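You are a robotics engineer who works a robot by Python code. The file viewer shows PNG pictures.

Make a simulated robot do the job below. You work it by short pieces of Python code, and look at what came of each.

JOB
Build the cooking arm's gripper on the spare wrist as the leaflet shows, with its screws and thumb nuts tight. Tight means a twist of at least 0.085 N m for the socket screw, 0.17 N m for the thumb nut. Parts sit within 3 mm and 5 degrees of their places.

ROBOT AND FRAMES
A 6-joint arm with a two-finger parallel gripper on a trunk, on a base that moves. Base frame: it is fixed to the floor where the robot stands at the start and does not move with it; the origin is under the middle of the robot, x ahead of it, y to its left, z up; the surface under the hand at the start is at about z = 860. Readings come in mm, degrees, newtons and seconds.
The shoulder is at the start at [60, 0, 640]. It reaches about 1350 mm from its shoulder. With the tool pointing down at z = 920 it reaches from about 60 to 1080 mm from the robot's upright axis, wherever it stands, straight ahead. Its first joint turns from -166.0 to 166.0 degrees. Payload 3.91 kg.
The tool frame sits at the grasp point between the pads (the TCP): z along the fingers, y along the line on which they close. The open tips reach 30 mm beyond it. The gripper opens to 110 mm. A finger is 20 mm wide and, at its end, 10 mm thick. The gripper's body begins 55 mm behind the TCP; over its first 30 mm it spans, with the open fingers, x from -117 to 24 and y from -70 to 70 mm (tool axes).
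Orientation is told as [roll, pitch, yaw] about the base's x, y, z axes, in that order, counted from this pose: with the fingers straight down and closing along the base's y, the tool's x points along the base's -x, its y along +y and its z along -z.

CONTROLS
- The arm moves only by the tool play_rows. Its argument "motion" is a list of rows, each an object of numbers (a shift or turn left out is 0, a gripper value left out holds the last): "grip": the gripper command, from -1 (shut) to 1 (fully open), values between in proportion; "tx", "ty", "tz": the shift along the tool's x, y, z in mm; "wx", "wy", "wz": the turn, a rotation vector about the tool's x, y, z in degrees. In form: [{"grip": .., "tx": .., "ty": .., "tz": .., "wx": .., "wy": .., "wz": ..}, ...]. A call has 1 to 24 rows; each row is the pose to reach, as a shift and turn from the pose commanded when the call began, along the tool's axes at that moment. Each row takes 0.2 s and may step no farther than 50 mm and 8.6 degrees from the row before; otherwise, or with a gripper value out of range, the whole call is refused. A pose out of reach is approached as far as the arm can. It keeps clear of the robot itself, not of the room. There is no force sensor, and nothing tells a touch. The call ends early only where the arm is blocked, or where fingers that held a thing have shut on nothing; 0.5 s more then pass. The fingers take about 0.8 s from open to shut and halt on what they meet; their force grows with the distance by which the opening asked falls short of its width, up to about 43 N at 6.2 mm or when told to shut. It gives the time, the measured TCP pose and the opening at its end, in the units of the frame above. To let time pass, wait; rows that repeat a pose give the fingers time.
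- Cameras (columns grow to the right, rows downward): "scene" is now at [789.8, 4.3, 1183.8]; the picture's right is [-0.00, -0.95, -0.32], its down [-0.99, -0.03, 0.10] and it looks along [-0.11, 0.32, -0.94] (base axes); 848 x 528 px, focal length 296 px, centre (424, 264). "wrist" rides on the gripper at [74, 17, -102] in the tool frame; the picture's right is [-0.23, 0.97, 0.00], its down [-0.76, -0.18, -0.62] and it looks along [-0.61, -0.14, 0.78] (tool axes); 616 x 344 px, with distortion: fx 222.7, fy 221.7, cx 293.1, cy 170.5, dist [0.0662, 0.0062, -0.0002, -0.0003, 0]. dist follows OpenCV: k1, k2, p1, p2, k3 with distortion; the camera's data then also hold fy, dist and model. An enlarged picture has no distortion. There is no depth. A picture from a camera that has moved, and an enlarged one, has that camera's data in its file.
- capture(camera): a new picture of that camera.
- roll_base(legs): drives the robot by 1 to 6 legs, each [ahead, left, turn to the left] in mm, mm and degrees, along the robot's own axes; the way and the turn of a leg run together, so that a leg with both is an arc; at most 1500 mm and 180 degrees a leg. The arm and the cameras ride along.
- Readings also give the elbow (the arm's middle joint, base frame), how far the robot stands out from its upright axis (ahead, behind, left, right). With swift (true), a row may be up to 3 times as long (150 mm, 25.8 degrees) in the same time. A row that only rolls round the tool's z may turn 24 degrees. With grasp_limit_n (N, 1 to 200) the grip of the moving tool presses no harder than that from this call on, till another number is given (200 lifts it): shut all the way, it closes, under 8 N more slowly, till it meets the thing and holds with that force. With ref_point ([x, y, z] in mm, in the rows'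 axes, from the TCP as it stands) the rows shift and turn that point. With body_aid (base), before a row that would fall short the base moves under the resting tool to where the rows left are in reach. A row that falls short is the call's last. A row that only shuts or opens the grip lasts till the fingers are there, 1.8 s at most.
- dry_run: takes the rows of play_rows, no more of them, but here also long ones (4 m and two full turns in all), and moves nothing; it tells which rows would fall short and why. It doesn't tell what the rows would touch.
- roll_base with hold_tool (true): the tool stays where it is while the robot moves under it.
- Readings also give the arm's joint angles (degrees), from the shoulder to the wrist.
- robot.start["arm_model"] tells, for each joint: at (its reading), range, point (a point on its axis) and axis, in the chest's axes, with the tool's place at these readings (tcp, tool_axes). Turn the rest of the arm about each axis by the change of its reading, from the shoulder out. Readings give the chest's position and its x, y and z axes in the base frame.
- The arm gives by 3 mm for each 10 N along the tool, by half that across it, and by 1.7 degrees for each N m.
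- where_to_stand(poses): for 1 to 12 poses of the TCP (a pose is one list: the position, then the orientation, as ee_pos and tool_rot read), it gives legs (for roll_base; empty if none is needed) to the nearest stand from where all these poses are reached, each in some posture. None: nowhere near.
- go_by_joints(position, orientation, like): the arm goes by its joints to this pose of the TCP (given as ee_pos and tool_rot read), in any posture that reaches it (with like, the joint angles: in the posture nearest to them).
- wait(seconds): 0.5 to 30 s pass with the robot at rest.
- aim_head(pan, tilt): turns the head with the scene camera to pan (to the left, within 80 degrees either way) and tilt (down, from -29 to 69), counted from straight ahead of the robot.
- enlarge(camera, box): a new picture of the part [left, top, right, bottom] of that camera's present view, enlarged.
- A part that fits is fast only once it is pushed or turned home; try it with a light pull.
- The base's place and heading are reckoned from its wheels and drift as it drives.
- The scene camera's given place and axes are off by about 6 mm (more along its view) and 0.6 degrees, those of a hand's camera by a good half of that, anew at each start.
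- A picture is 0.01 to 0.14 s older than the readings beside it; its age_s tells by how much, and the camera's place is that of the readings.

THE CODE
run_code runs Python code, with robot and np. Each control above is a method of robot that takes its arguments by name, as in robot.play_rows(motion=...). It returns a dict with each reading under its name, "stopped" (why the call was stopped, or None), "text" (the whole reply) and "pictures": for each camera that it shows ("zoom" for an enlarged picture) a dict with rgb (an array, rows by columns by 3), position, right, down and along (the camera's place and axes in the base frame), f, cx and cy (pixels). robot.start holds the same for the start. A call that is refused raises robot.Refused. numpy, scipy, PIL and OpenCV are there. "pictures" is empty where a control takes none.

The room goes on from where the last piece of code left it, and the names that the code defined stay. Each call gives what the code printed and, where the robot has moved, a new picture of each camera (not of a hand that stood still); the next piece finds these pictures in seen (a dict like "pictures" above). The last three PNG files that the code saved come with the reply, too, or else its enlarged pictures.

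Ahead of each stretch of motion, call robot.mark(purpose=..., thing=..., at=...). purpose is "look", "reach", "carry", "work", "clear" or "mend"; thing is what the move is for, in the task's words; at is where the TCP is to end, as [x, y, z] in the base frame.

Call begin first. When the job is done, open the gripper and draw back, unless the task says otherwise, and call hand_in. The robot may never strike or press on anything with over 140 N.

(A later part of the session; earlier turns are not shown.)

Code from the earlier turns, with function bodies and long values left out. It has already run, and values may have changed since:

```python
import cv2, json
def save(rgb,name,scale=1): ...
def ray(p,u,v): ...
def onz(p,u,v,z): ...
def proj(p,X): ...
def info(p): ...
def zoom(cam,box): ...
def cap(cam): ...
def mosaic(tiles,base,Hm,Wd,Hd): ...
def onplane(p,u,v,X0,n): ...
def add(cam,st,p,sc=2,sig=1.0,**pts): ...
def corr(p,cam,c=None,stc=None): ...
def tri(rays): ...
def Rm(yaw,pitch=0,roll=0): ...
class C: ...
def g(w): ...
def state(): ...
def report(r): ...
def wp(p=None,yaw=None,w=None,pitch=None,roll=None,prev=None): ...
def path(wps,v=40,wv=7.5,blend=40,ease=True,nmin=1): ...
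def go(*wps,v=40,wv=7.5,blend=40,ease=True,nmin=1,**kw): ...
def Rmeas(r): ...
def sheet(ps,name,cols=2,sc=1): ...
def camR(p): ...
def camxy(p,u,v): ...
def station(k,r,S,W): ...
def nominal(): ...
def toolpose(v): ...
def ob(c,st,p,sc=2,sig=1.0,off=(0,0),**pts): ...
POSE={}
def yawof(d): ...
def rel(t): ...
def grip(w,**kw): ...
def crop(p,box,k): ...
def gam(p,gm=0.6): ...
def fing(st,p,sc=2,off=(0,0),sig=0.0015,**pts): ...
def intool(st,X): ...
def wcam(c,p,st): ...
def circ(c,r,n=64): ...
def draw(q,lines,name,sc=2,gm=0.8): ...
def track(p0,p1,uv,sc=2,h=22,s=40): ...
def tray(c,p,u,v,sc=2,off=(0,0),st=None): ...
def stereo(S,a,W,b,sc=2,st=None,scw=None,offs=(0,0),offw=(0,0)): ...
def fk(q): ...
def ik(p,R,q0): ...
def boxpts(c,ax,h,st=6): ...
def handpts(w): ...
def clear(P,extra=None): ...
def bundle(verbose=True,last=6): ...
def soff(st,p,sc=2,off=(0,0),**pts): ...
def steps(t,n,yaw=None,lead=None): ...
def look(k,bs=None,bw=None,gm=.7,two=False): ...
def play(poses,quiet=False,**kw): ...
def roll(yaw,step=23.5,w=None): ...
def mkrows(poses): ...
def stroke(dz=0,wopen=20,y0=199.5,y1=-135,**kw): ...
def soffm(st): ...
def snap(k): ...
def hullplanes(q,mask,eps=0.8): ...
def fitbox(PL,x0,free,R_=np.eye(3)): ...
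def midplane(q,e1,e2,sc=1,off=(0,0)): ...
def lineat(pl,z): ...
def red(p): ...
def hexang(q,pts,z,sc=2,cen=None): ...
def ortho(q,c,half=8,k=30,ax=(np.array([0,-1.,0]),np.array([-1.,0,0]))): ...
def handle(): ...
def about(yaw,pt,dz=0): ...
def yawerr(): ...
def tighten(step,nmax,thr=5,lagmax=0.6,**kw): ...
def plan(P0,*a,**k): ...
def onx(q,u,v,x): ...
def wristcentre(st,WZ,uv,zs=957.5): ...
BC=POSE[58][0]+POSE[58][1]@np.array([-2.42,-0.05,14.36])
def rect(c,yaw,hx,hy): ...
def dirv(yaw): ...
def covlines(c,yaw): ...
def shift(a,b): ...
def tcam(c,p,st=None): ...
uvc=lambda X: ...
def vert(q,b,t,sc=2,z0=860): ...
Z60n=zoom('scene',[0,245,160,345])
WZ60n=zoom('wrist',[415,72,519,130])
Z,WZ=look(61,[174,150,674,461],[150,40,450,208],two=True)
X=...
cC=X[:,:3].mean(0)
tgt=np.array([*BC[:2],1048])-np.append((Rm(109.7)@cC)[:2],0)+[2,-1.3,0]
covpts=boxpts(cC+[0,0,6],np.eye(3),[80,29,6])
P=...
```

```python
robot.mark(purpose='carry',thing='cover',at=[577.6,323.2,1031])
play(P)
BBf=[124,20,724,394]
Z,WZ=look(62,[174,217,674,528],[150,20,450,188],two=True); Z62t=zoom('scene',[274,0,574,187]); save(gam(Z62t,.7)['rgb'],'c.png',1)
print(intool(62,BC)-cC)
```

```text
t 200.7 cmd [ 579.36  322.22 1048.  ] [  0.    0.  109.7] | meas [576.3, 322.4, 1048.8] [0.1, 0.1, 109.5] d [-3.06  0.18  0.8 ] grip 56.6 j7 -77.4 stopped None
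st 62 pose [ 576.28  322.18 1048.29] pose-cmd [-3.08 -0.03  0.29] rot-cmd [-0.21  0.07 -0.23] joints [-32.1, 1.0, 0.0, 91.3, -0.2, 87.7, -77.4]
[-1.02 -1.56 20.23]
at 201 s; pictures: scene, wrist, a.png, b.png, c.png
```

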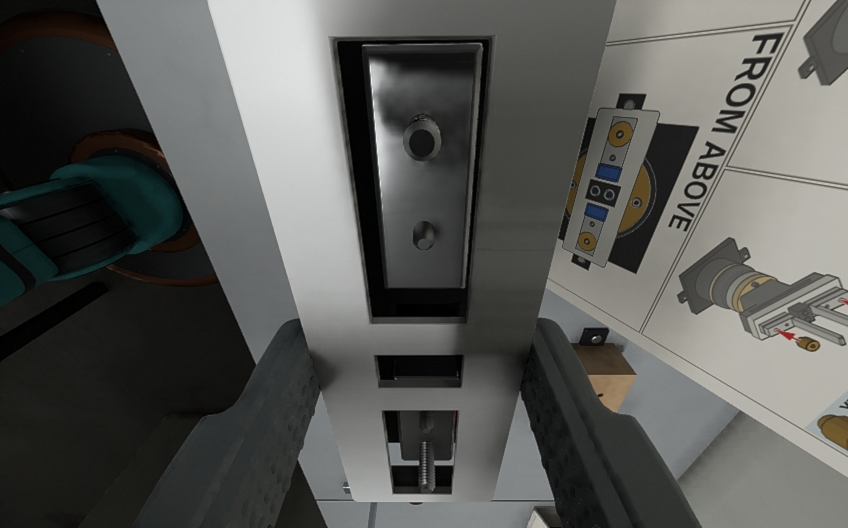

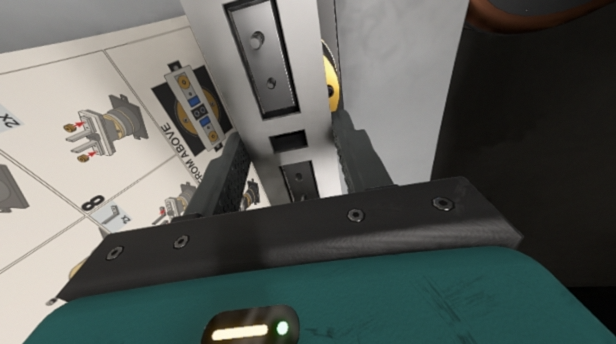

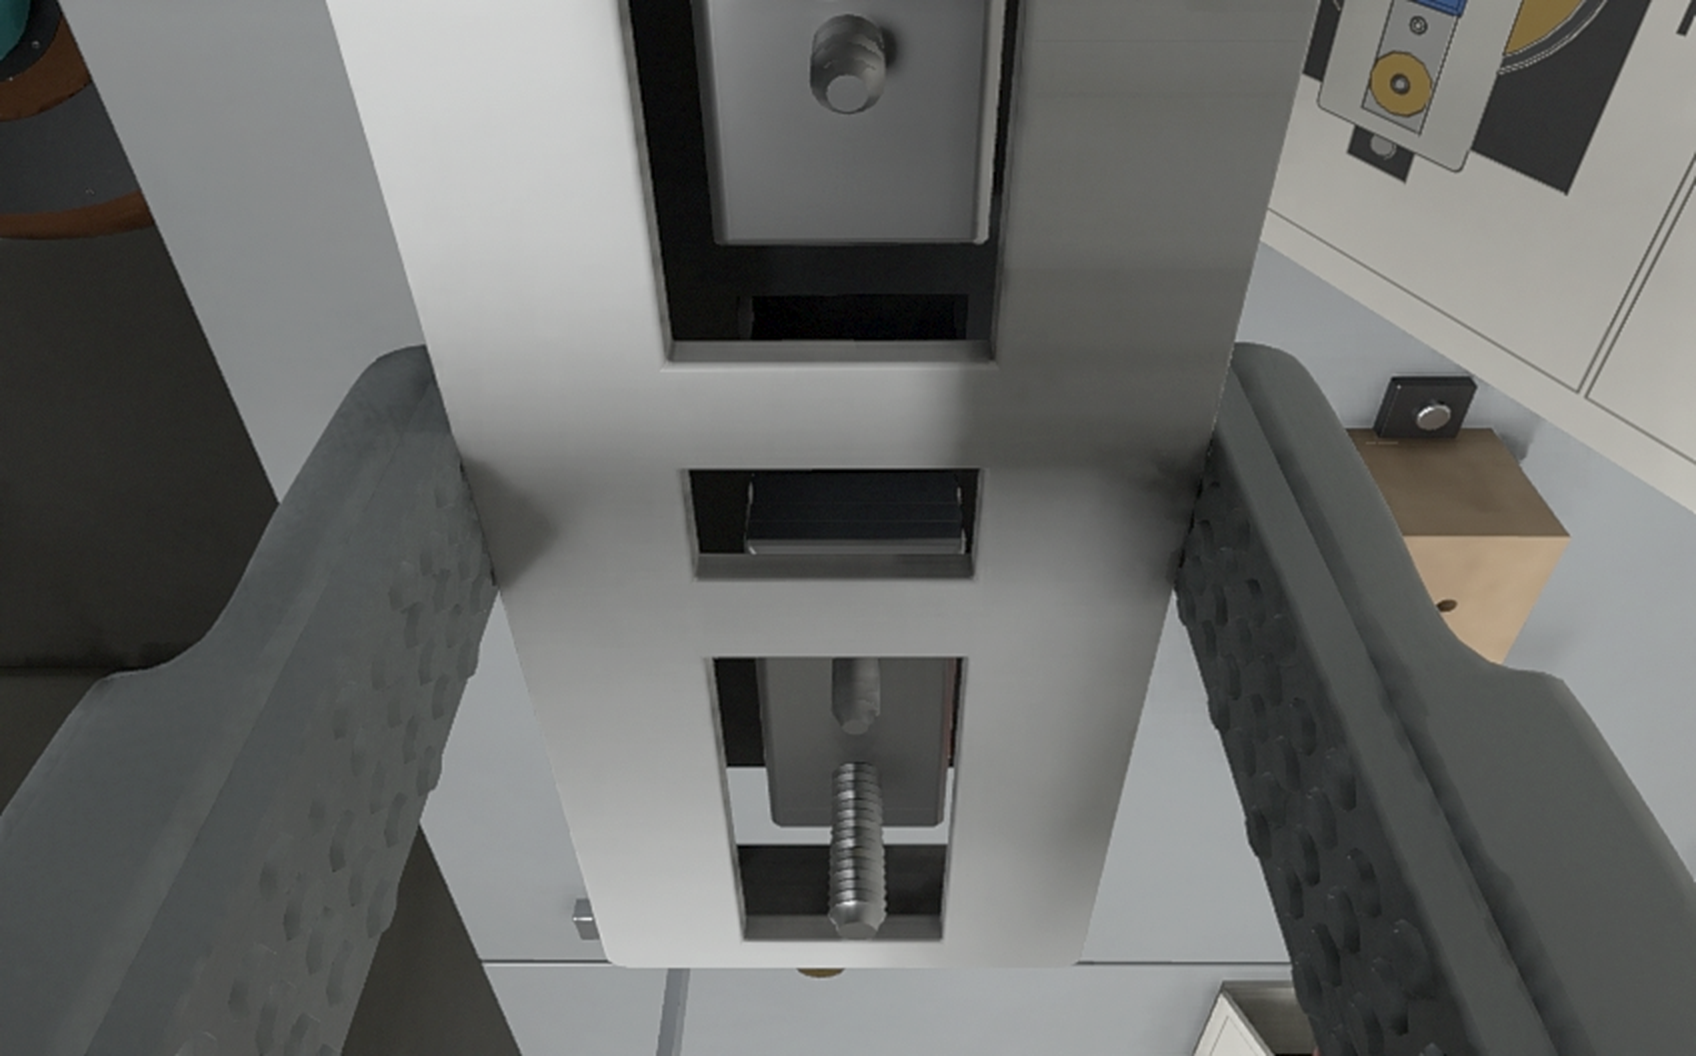

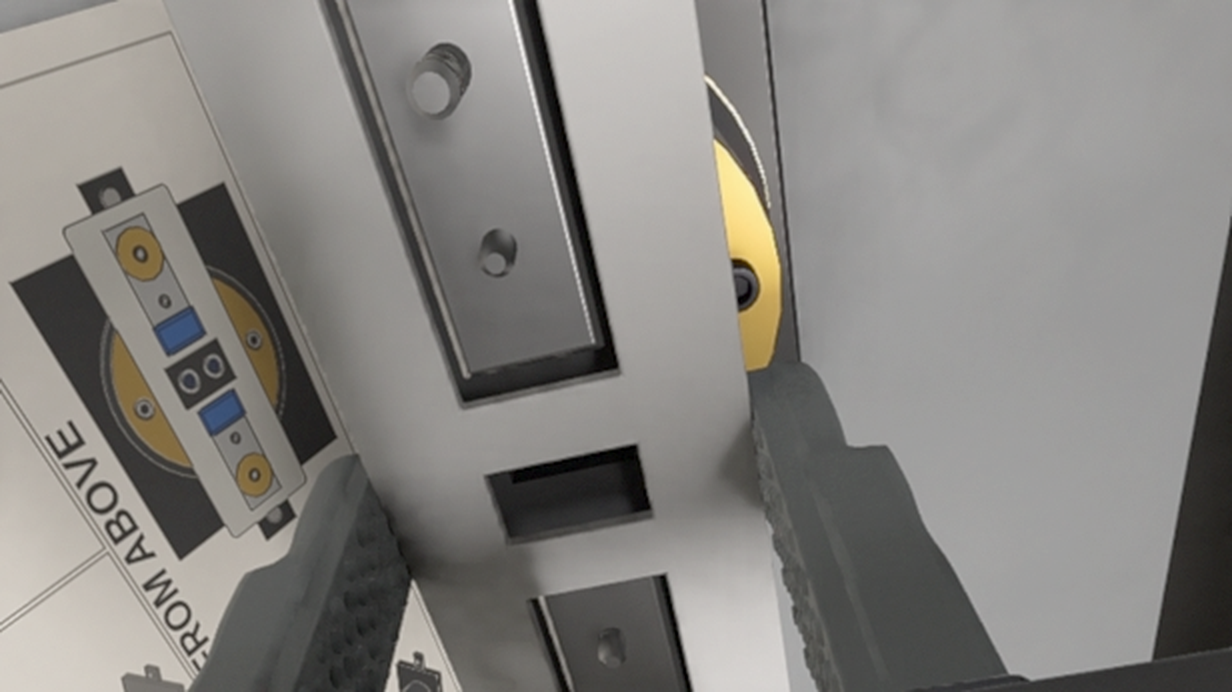

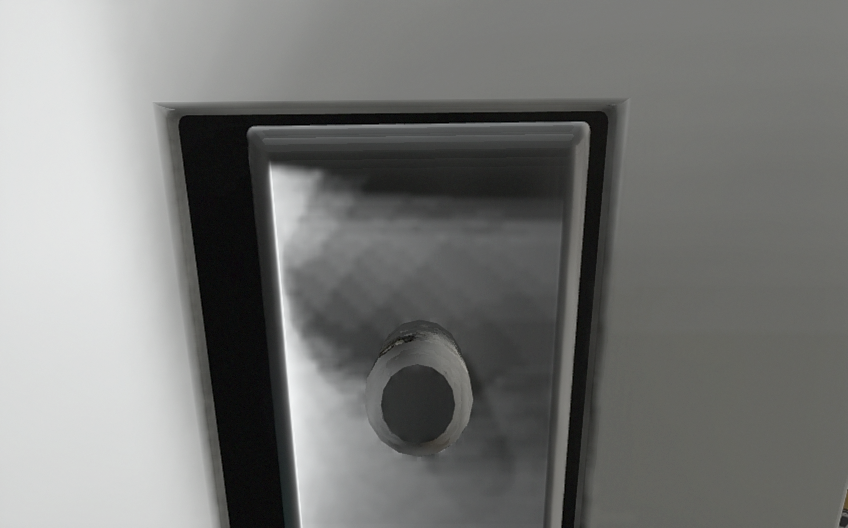

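```python
Z62,WZ62=Z,WZ
X=np.array([stereo(Z,a,WZ,b,st=62) for a,b in (((681,468),(654,517)),((984,468),(507,546)),((692,582),(638,444)),((978,581),(484,474)),((847,93),(609,653)),((856,727),(495,262)),((857,932),(430,92)))])
print(X); print(X[:4].mean(0), X[4:6].mean(0))
q=tcam('s',Z62t,62); print(onz(q,418,404,X[6,2]), onz(q,153,102,19.56),onz(q,631,98,19.56))
q=tcam('s',Z,62); print(onz(q,741/2,941/2,19.56),onz(q,945/2,941/2,19.56))
```

```text
[[ -6.18  11.63  19.83   0.21]
 [ -6.18 -11.82  19.74   0.06]
 [  6.89  11.77  19.39   0.06]
 [  7.06 -11.84  19.62   0.55]
 [-35.84  -1.6   24.9    0.33]
 [ 35.36  -1.81  23.52   0.18]
 [ 57.36  -1.93  14.5    0.01]]
[ 0.4  -0.07 19.65  0.22] [-0.24 -1.7  24.21  0.26]
[-58.66  -1.32  14.5 ] [-72.53  12.25  19.56] [-72.55 -12.36  19.56]
[72.4  11.63 19.56] [ 72.42 -12.22  19.56]
at 201 s; pictures: none, as the robot has not moved
```

```python
play(steps([-0.4,-1.0,4.5],2,yaw=109.9))
Z,WZ=look(63,[174,217,674,528],[150,20,450,188],two=True); print(intool(63,BC)-cC)
```

```text
t 201.5 cmd [ 580.16  322.93 1043.5 ] [  0.    0.  109.9] | meas [577.8, 321.8, 1043.6] [0.2, 0.2, 109.9] d [-2.36 -1.13  0.1 ] grip 56.6 j7 -77.9 stopped None
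st 63 pose [ 577.93  322.88 1043.84] pose-cmd [-2.23 -0.05  0.34] rot-cmd [-0.27  0.19  0.06] joints [-32.0, 1.2, 0.0, 91.5, -0.2, 87.4, -77.9]
[-0.91  0.16 15.78]
at 201 s; pictures: scene, wrist, a.png, b.png
```

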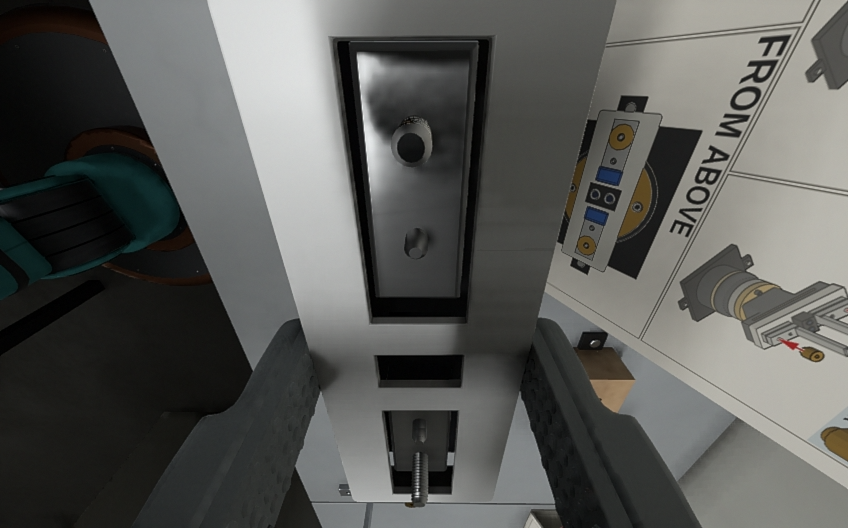

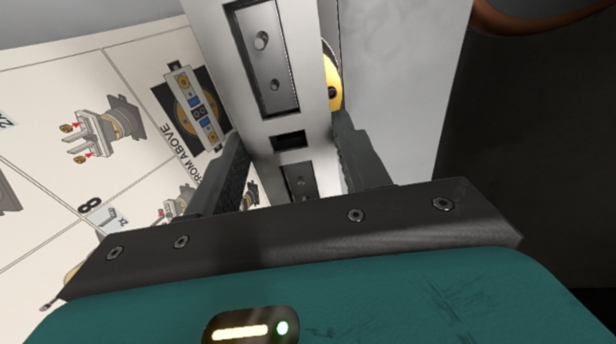

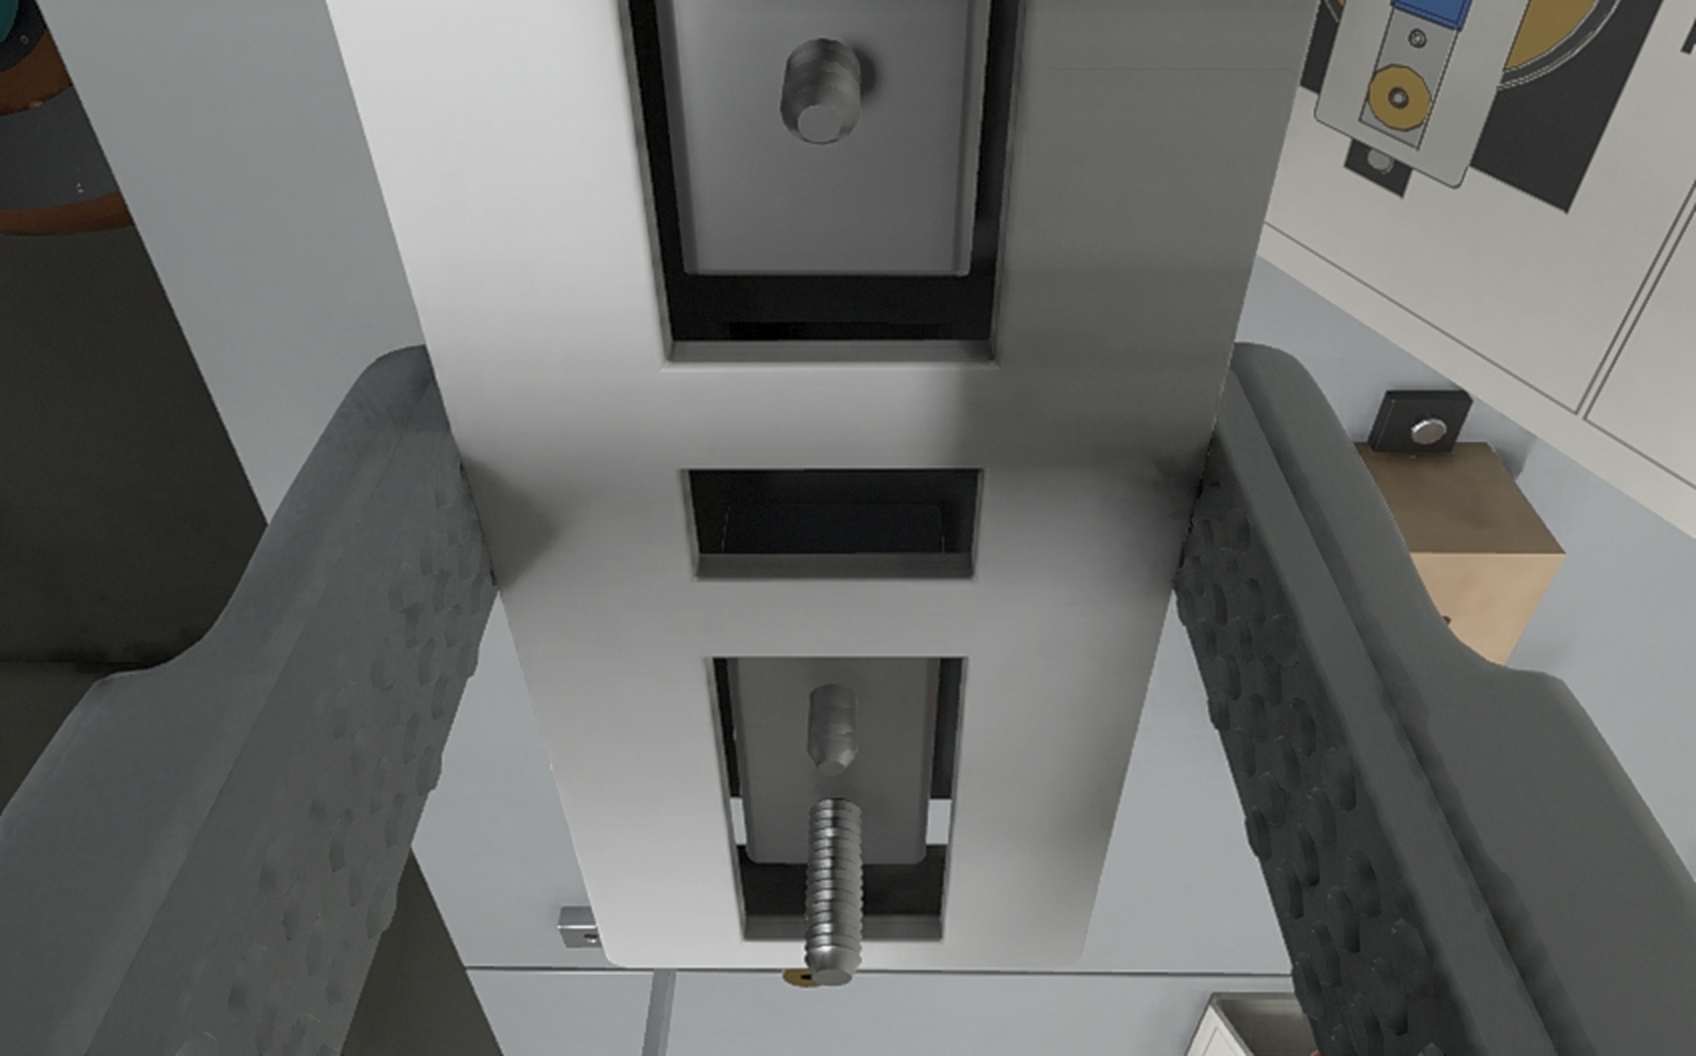

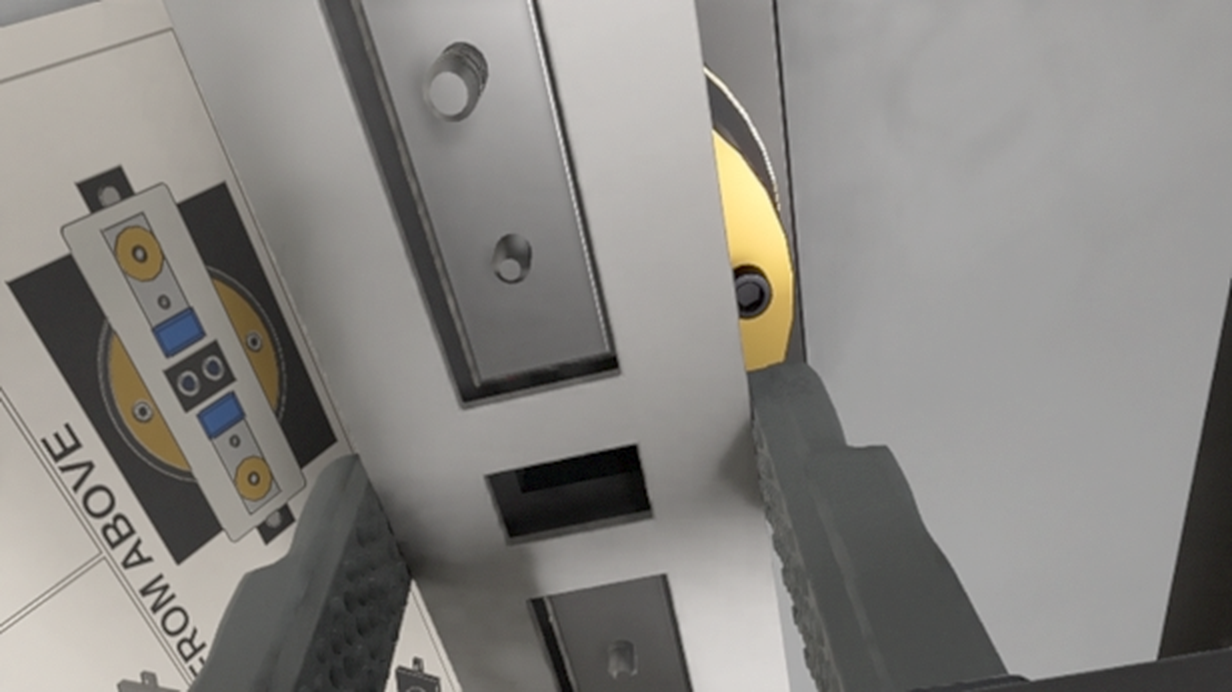

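```python
play(steps([-0.5,0.1,15.5],4,lead=1))
Z,WZ=look(64,[174,217,674,528],[150,20,450,188]); print(intool(64,BC)-cC)
```

```text
t 202.5 cmd [ 579.9   323.37 1028.  ] [  0.    0.  109.9] | meas [577.5, 323.7, 1031.1] [0.2, 0.1, 109.8] d [-2.4   0.33  3.1 ] grip 56.6 j7 -77.8 stopped None
st 64 pose [ 577.7   323.95 1030.76] pose-cmd [-2.2   0.58  2.76] rot-cmd [-0.13  0.16 -0.05] joints [-32.0, 1.2, 0.0, 93.0, -0.1, 85.8, -77.8]
a.png cell 900 600
[0.27 0.39 2.71]
at 202 s; pictures: scene, wrist, a.png
```

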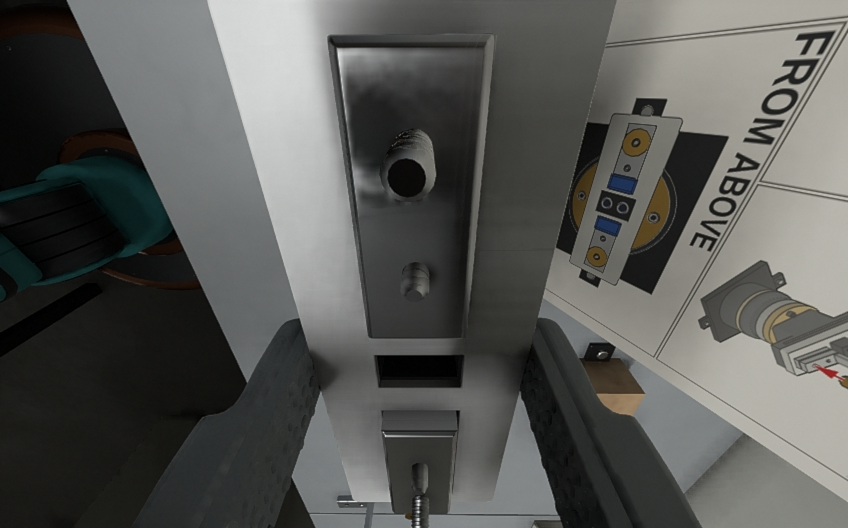

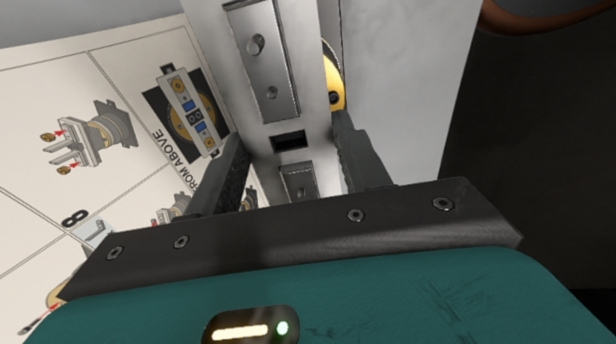

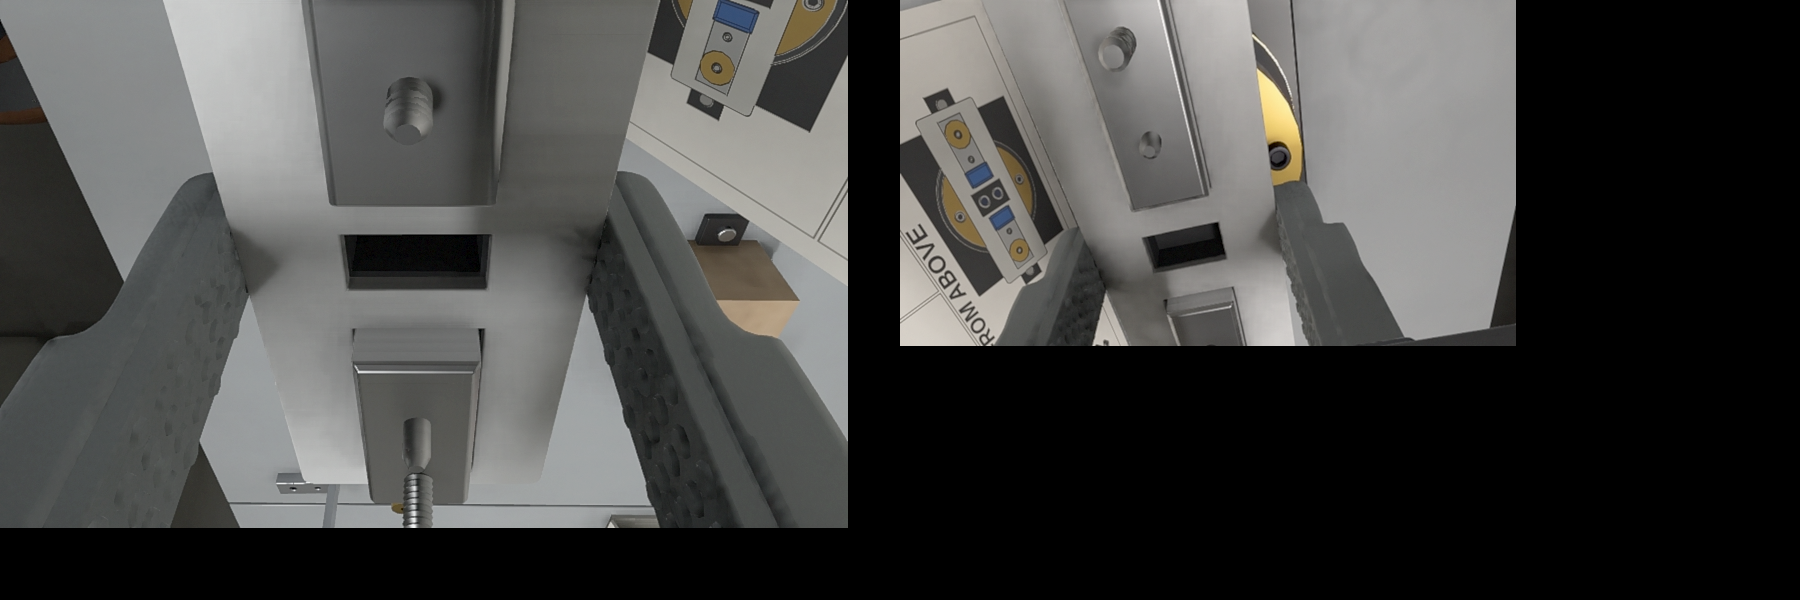

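```python
robot.mark(purpose='work',thing='cover',at=[577.7,323.9,1030.7])
play([wp(p=[*C.p[:2],1025]),wp(p=[*C.p[:2],1022.5])]); print(yawerr())
play([wp(p=[*C.p[:2],1028]),wp(p=[*C.p[:2],1032.7])]); print(yawerr())
Z,WZ=look(65,[174,217,674,528],[150,20,450,188]); print(intool(65,BC)-cC)
print(robot.start['arm_model'])
```

```text
t 203.1 cmd [ 579.9   323.37 1022.5 ] [  0.    0.  109.9] | meas [577.3, 323.6, 1031.0] [0.0, 0.0, 109.9] d [-2.6   0.23  8.5 ] grip 56.6 j7 -77.8 stopped None
(np.float64(-0.04516105984528785), array([ 577.15,  323.57, 1030.41]))
t 204.0 cmd [ 579.9   323.37 1032.7 ] [  0.    0.  109.9] | meas [578.3, 323.9, 1033.7] [0.3, 0.1, 109.8] d [-1.6   0.53  1.  ] grip 56.6 j7 -77.7 stopped None
(np.float64(-0.1517781330524511), array([ 577.83,  324.04, 1033.35]))
st 65 pose [ 577.84  324.04 1033.35] pose-cmd [-2.06  0.67  0.65] rot-cmd [-0.21  0.22 -0.15] joints [-32.1, 1.2, 0.0, 92.6, -0.1, 86.3, -77.7]
a.png cell 900 600
[0.28 0.51 5.3 ]
{'at': [2.44, 4.45, 0.0, 76.98, 0.0, 98.43, -2.44], 'range': [[-164.0, 164.0], [-84.0, 118.0], [0.0, 0.0], [2.0, 147.0], [-164.0, 164.0], [-115.0, 115.0], [-172.0, 172.0]], 'point': [[-1.7, 0.0, -149.3], [-2.2, 0.1, 0.7], [11.0, -0.5, 178.1], [87.9, -3.8, 588.4], [253.8, -10.9, 660.8], [621.2, -26.5, 717.4], [621.6, -26.5, 647.4]], 'axis': [[0.0034, -0.0001, -1.0], [0.0425, 0.9991, 0.0], [0.0, 0.0, 0.0], [0.0425, 0.9991, 0.0], [0.9875, -0.042, 0.1522], [0.0425, 0.9991, 0.0001], [0.0058, -0.0002, -1.0]], 'slides': [False, False, False, False, False, False, False], 'tcp': [622.4, -26.5, 512.4], 'tool_axes': [[-1.0, 0.0, -0.0058], [0.0, 1.0, -0.0002], [0.0058, -0.0002, -1.0]]}
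at 204 s; pictures: scene, wrist, a.png
```

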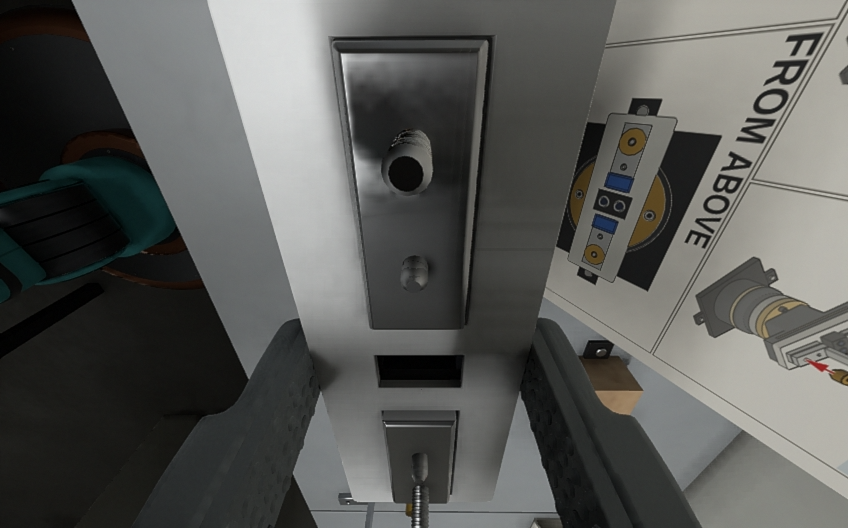

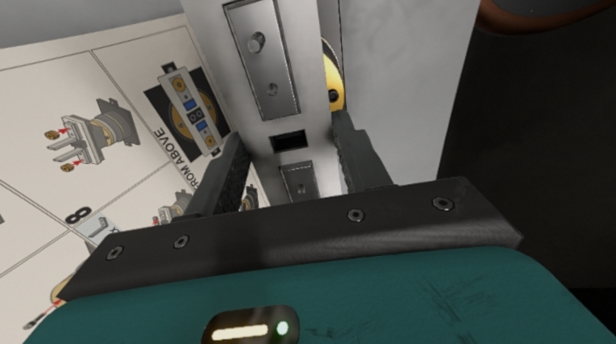

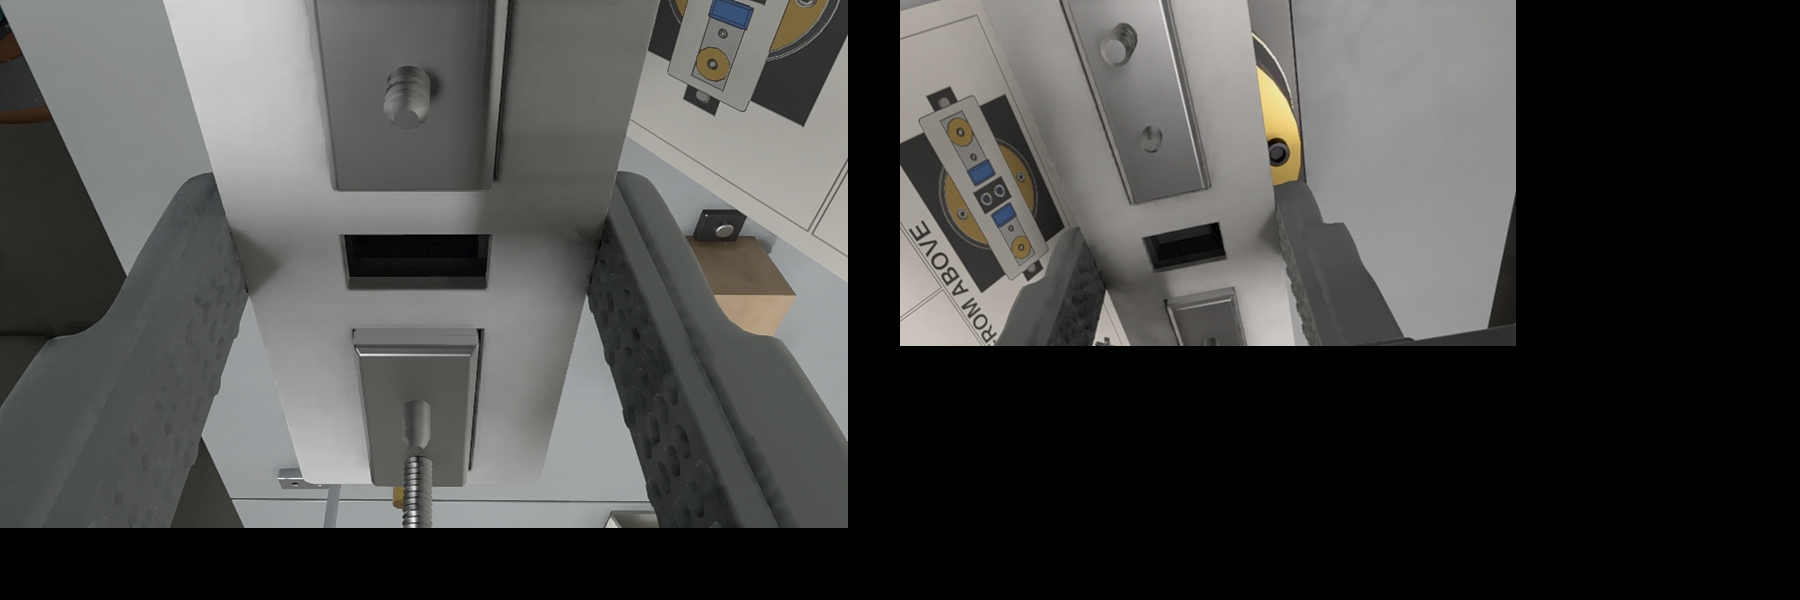

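```python
robot.mark(purpose='mend',thing='cover',at=[577.7,323.9,1030.6])
BX=[354,310,495,398]
L=[zoom('scene',BX)]
xy=C.p[:2]+[-0.1,-0.15]
play([wp(p=[*xy,z]) for z in (1037,1042,1042,1037,1032,1029.4)]); L.append(zoom('scene',BX))
play([wp(p=[*xy,z]) for z in (1023,1017)]); L.append(zoom('scene',BX))
sheet([gam(l,.7) for l in L],'a.png')
def edges(p,c0=380,c1=420,thr=4):
    g=p['rgb'][:,c0:c1].astype(float).mean((1,2)); d=np.gradient(g); out=[]
    for i in range(2,len(d)-2):
        if abs(d[i])>thr and abs(d[i])>=abs(d[i-2:i+3]).max(): w=abs(d[i-1:i+2]); out.append(round(float((w*np.arange(i-1,i+2)).sum()/w.sum()),1))
    return out
for l in L: print(edges(l))
```

```text
t 205.5 cmd [ 579.8   323.22 1029.4 ] [  0.    0.  109.9] | meas [577.4, 324.0, 1031.1] [0.0, 0.1, 109.7] d [-2.4   0.78  1.7 ] grip 56.6 j7 -77.6 stopped None
t 206.1 cmd [ 579.8   323.22 1017.  ] [  0.    0.  109.9] | meas [577.3, 323.5, 1031.0] [-0.1, 0.0, 109.7] d [-2.5   0.28 14.  ] grip 56.6 j7 -77.7 stopped None
a.png cell 900 600
[112.7, 118.1, 268.0, 419.1, 464.0, 467.0, 470.0]
[163.3, 268.0, 419.0, 464.0, 467.0, 470.0]
[181.7, 268.2, 406.7, 419.0, 464.0, 467.0, 470.0]
at 206 s; pictures: scene, wrist, a.png
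```

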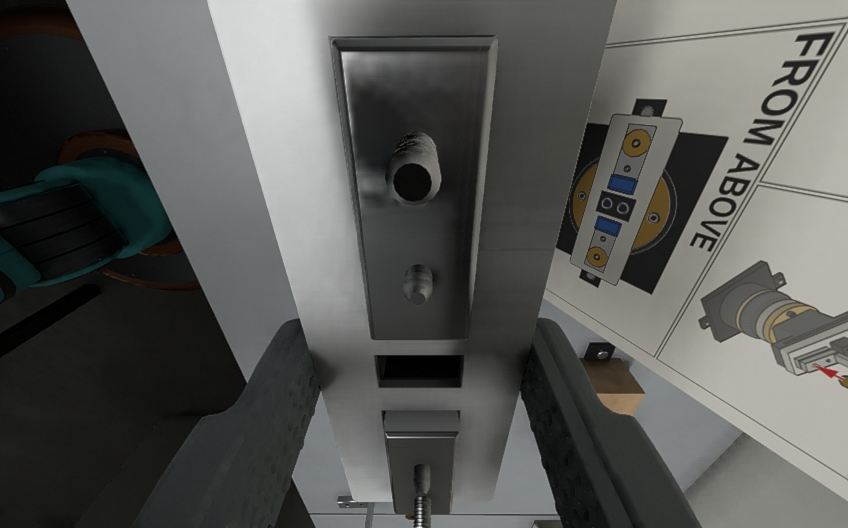

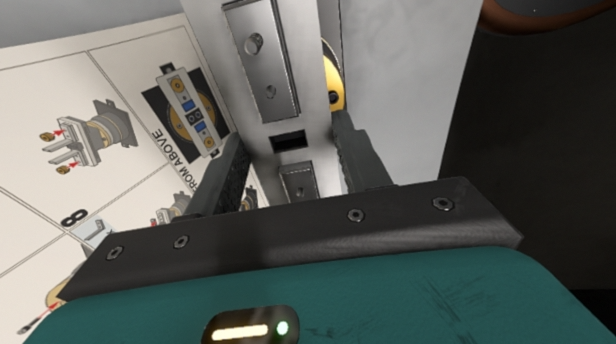

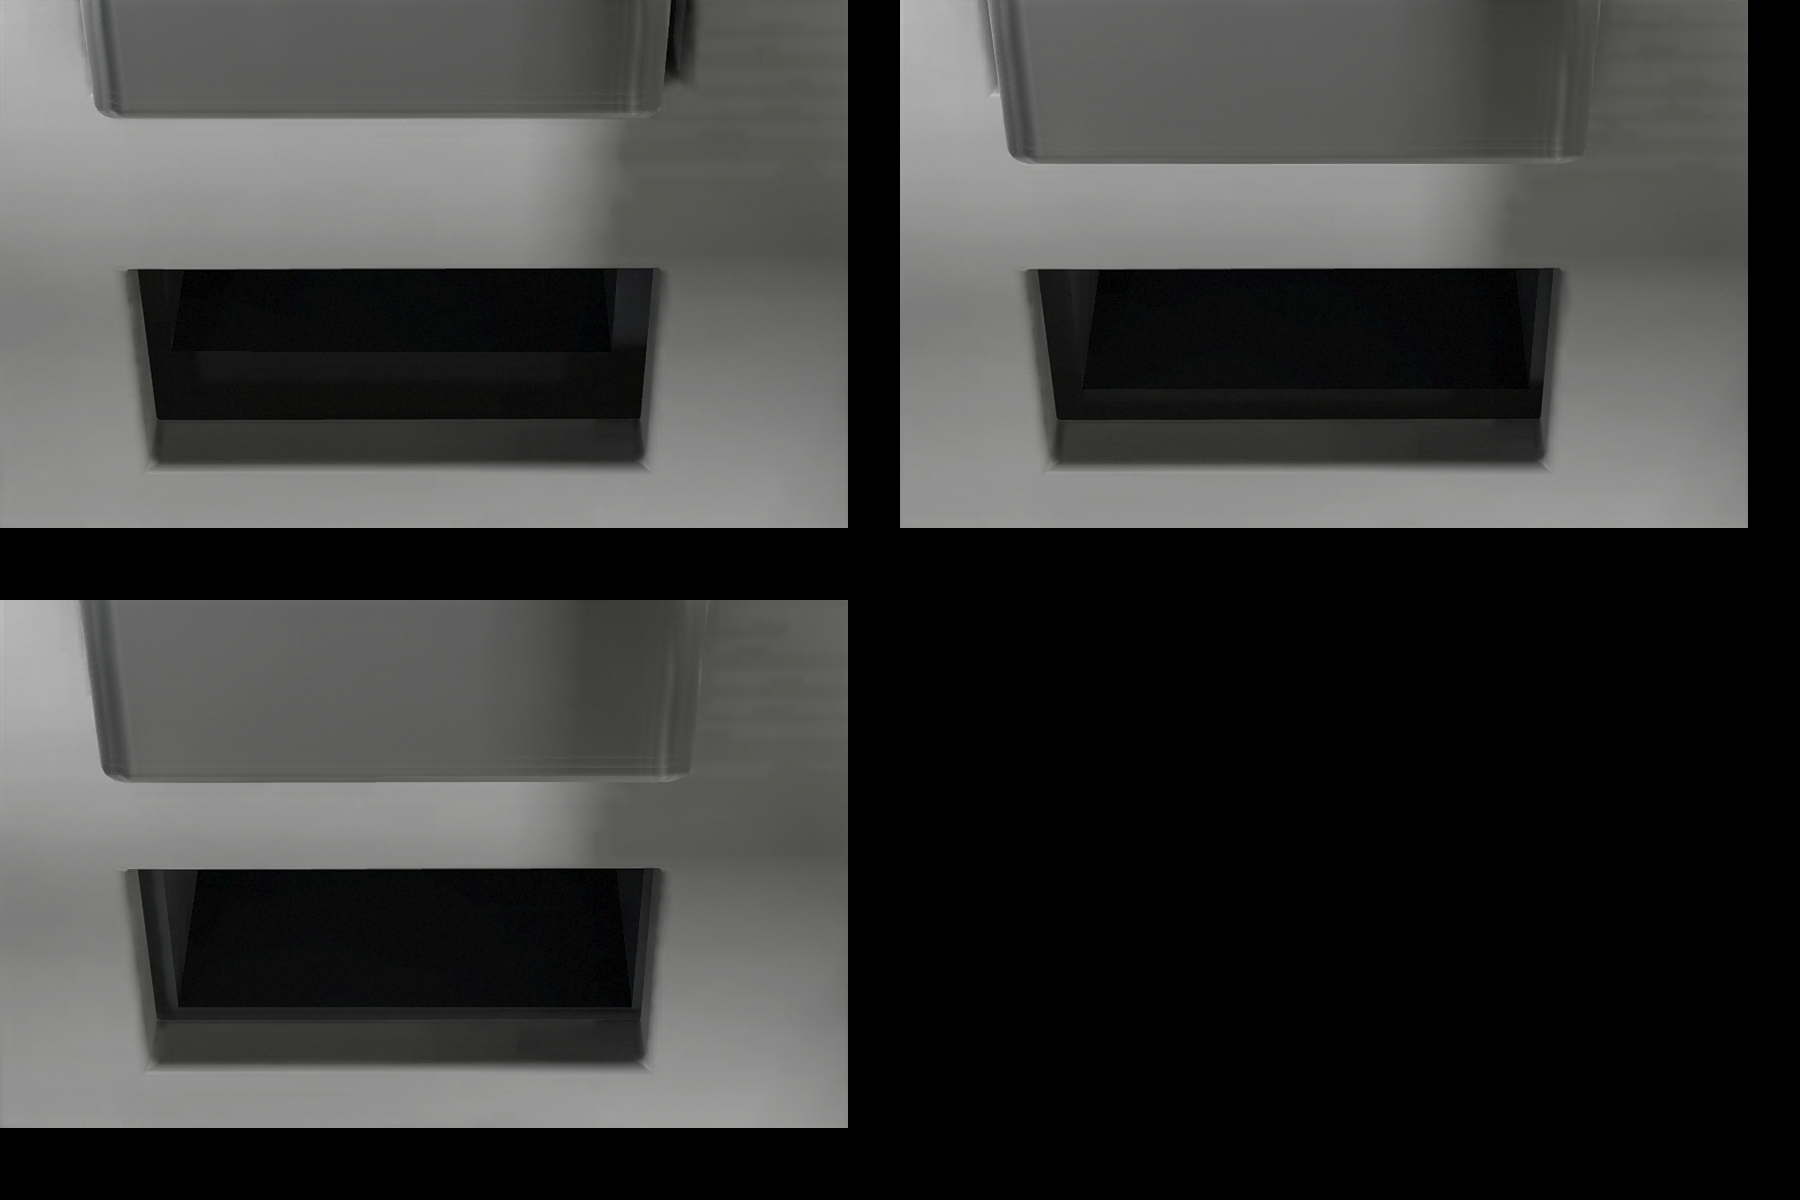

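```python
robot.mark(purpose='work',thing='cover',at=[577.7,323.9,1030.6])
play([wp(p=[*xy,z]) for z in (1025,1031.3)]); L.append(zoom('scene',BX)); print(edges(L[-1]))
Z,WZ=look(66,[174,217,674,528],[150,20,450,188]); print(intool(66,BC)-cC)
sheet([gam(l,.7) for l in L[2:]],'b.png')
```

```text
t 207.1 cmd [ 579.8   323.22 1031.3 ] [  0.    0.  109.9] | meas [578.6, 323.2, 1032.7] [0.1, 0.0, 109.7] d [-1.2  -0.02  1.4 ] grip 56.6 j7 -77.7 stopped None
[136.1, 268.2, 419.0, 464.0, 467.0, 470.8]
st 66 pose [ 578.63  323.81 1032.3 ] pose-cmd [-1.17  0.59  1.  ] rot-cmd [-0.11  0.18 -0.15] joints [-32.0, 1.2, 0.0, 92.8, -0.1, 86.1, -77.7]
a.png cell 900 600
[-0.18  1.21  4.26]
b.png cell 900 600
at 207 s; pictures: scene, wrist, a.png, b.png
```

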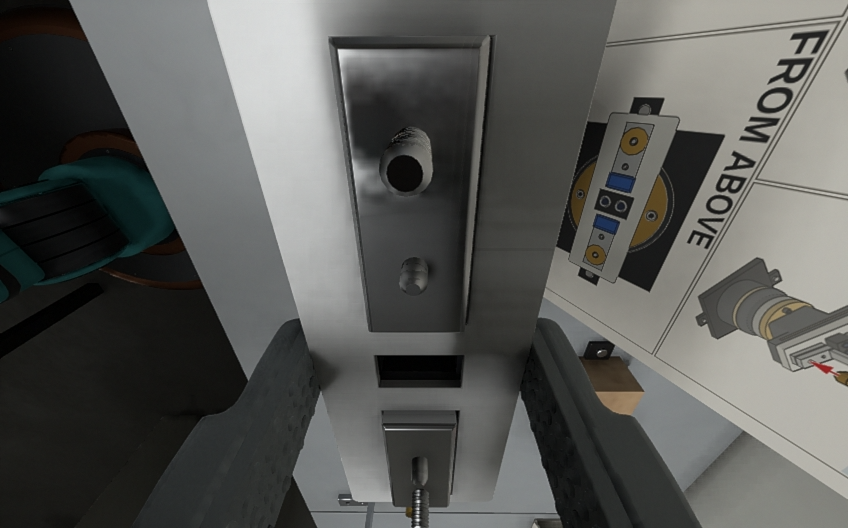

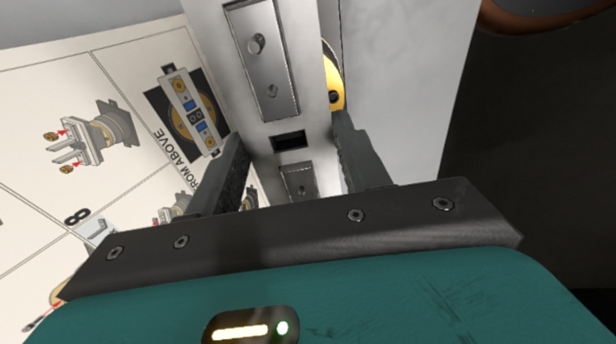

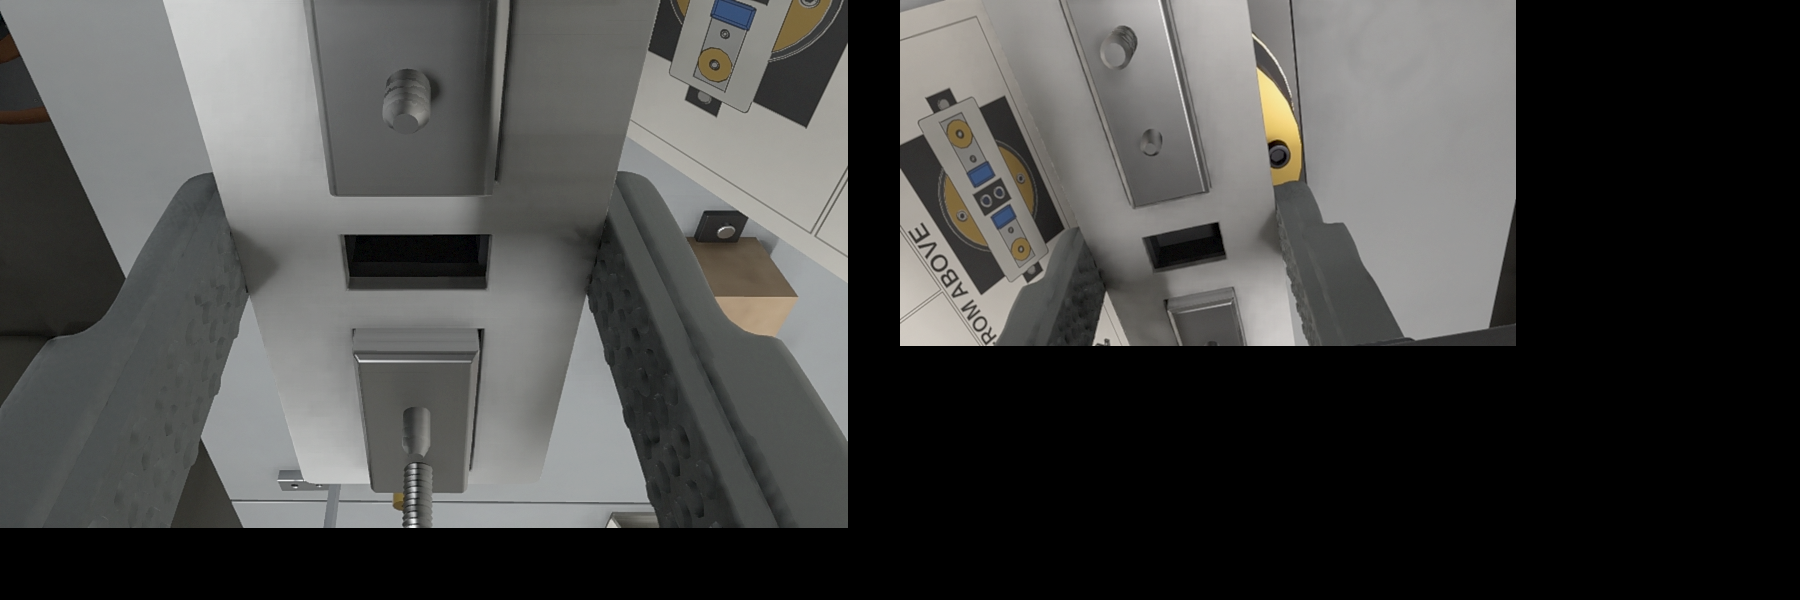

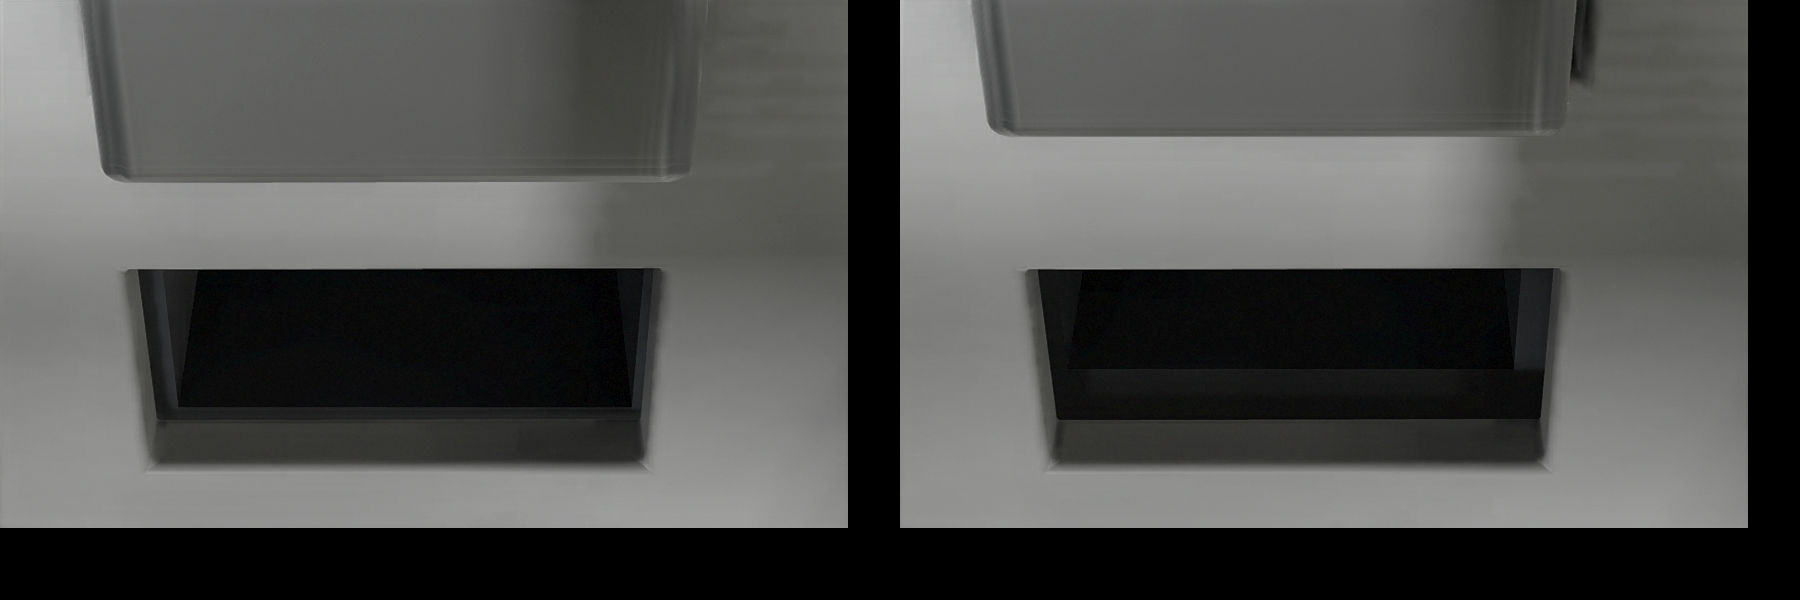

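```python
def enh(p,box,g=7,sc=2):
    a=p['rgb'][box[1]:box[3],box[0]:box[2]].astype(np.float32); a=cv2.GaussianBlur(a,(0,0),0.8)
    return dict(rgb=cv2.resize(np.clip(a*g,0,255).astype(np.uint8),None,fx=sc,fy=sc,interpolation=cv2.INTER_CUBIC))
sheet([enh(l,[100,280,700,430],g=14) for l in L],'a.png',cols=1)
def hedges(p,r,thr=2.5,h=4):
    g=p['rgb'][r-h:r+h+1].astype(float).mean((0,2)); d=np.gradient(cv2.GaussianBlur(g[None],(0,0),1)[0]); out=[]
    for i in range(3,len(d)-3):
        if abs(d[i])>thr and abs(d[i])>=abs(d[i-3:i+4]).max(): w=abs(d[i-1:i+2]); out.append((round(float((w*np.arange(i-1,i+2)).sum()/w.sum()),1),round(float(d[i]),1)))
    return out
for l,r,r2 in zip(L,(118,163,182,136),(351,389,407,369)): print(hedges(l,r-25,1.5)); print('   ',hedges(l,r2-8,0.35)[:12])
```

```text
a.png cell 1200 300
[(85.0, -1.6), (93.0, -18.4), (109.0, -5.2), (120.0, 3.2), (630.0, 2.8), (636.0, -2.7), (661.0, 1.6)]
    [(53.0, 0.4), (79.1, 0.4), (133.0, -7.2), (146.9, -11.7), (172.8, -1.9), (611.0, 1.9), (646.2, 8.2), (655.0, 5.2)]
[(106.0, -18.9), (115.8, 1.9), (122.0, -2.2), (134.0, 3.3), (655.0, 2.8), (662.0, -2.5), (685.9, 1.5)]
    [(78.0, 0.4), (119.1, -0.4), (138.0, -6.2), (151.9, -12.0), (183.1, -2.0), (629.0, 1.9), (643.1, 9.6), (652.1, 6.6), (713.1, 0.4), (827.1, -0.4), (837.0, -0.8)]
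[(100.0, -20.2), (108.9, 1.9), (128.0, 3.3), (660.0, 2.7), (666.0, -2.7), (691.0, 2.6)]
    [(3.2, 0.4), (69.0, 0.4), (140.0, -7.5), (154.0, -11.6), (167.1, 1.7), (177.1, -5.6), (631.9, 5.0), (642.0, 6.6), (651.1, 8.5), (820.0, -0.5), (824.9, -0.4), (835.9, -0.5)]
[(85.9, -21.8), (94.9, 1.7), (102.0, -2.6), (113.0, 3.2), (634.0, 3.4), (641.0, -2.5), (666.1, 2.8)]
    [(135.0, -7.5), (149.0, -11.7), (168.2, -0.9), (613.9, 4.4), (645.0, 7.1), (654.0, 6.1), (666.5, -0.4)]
at 207 s; pictures: a.png
```

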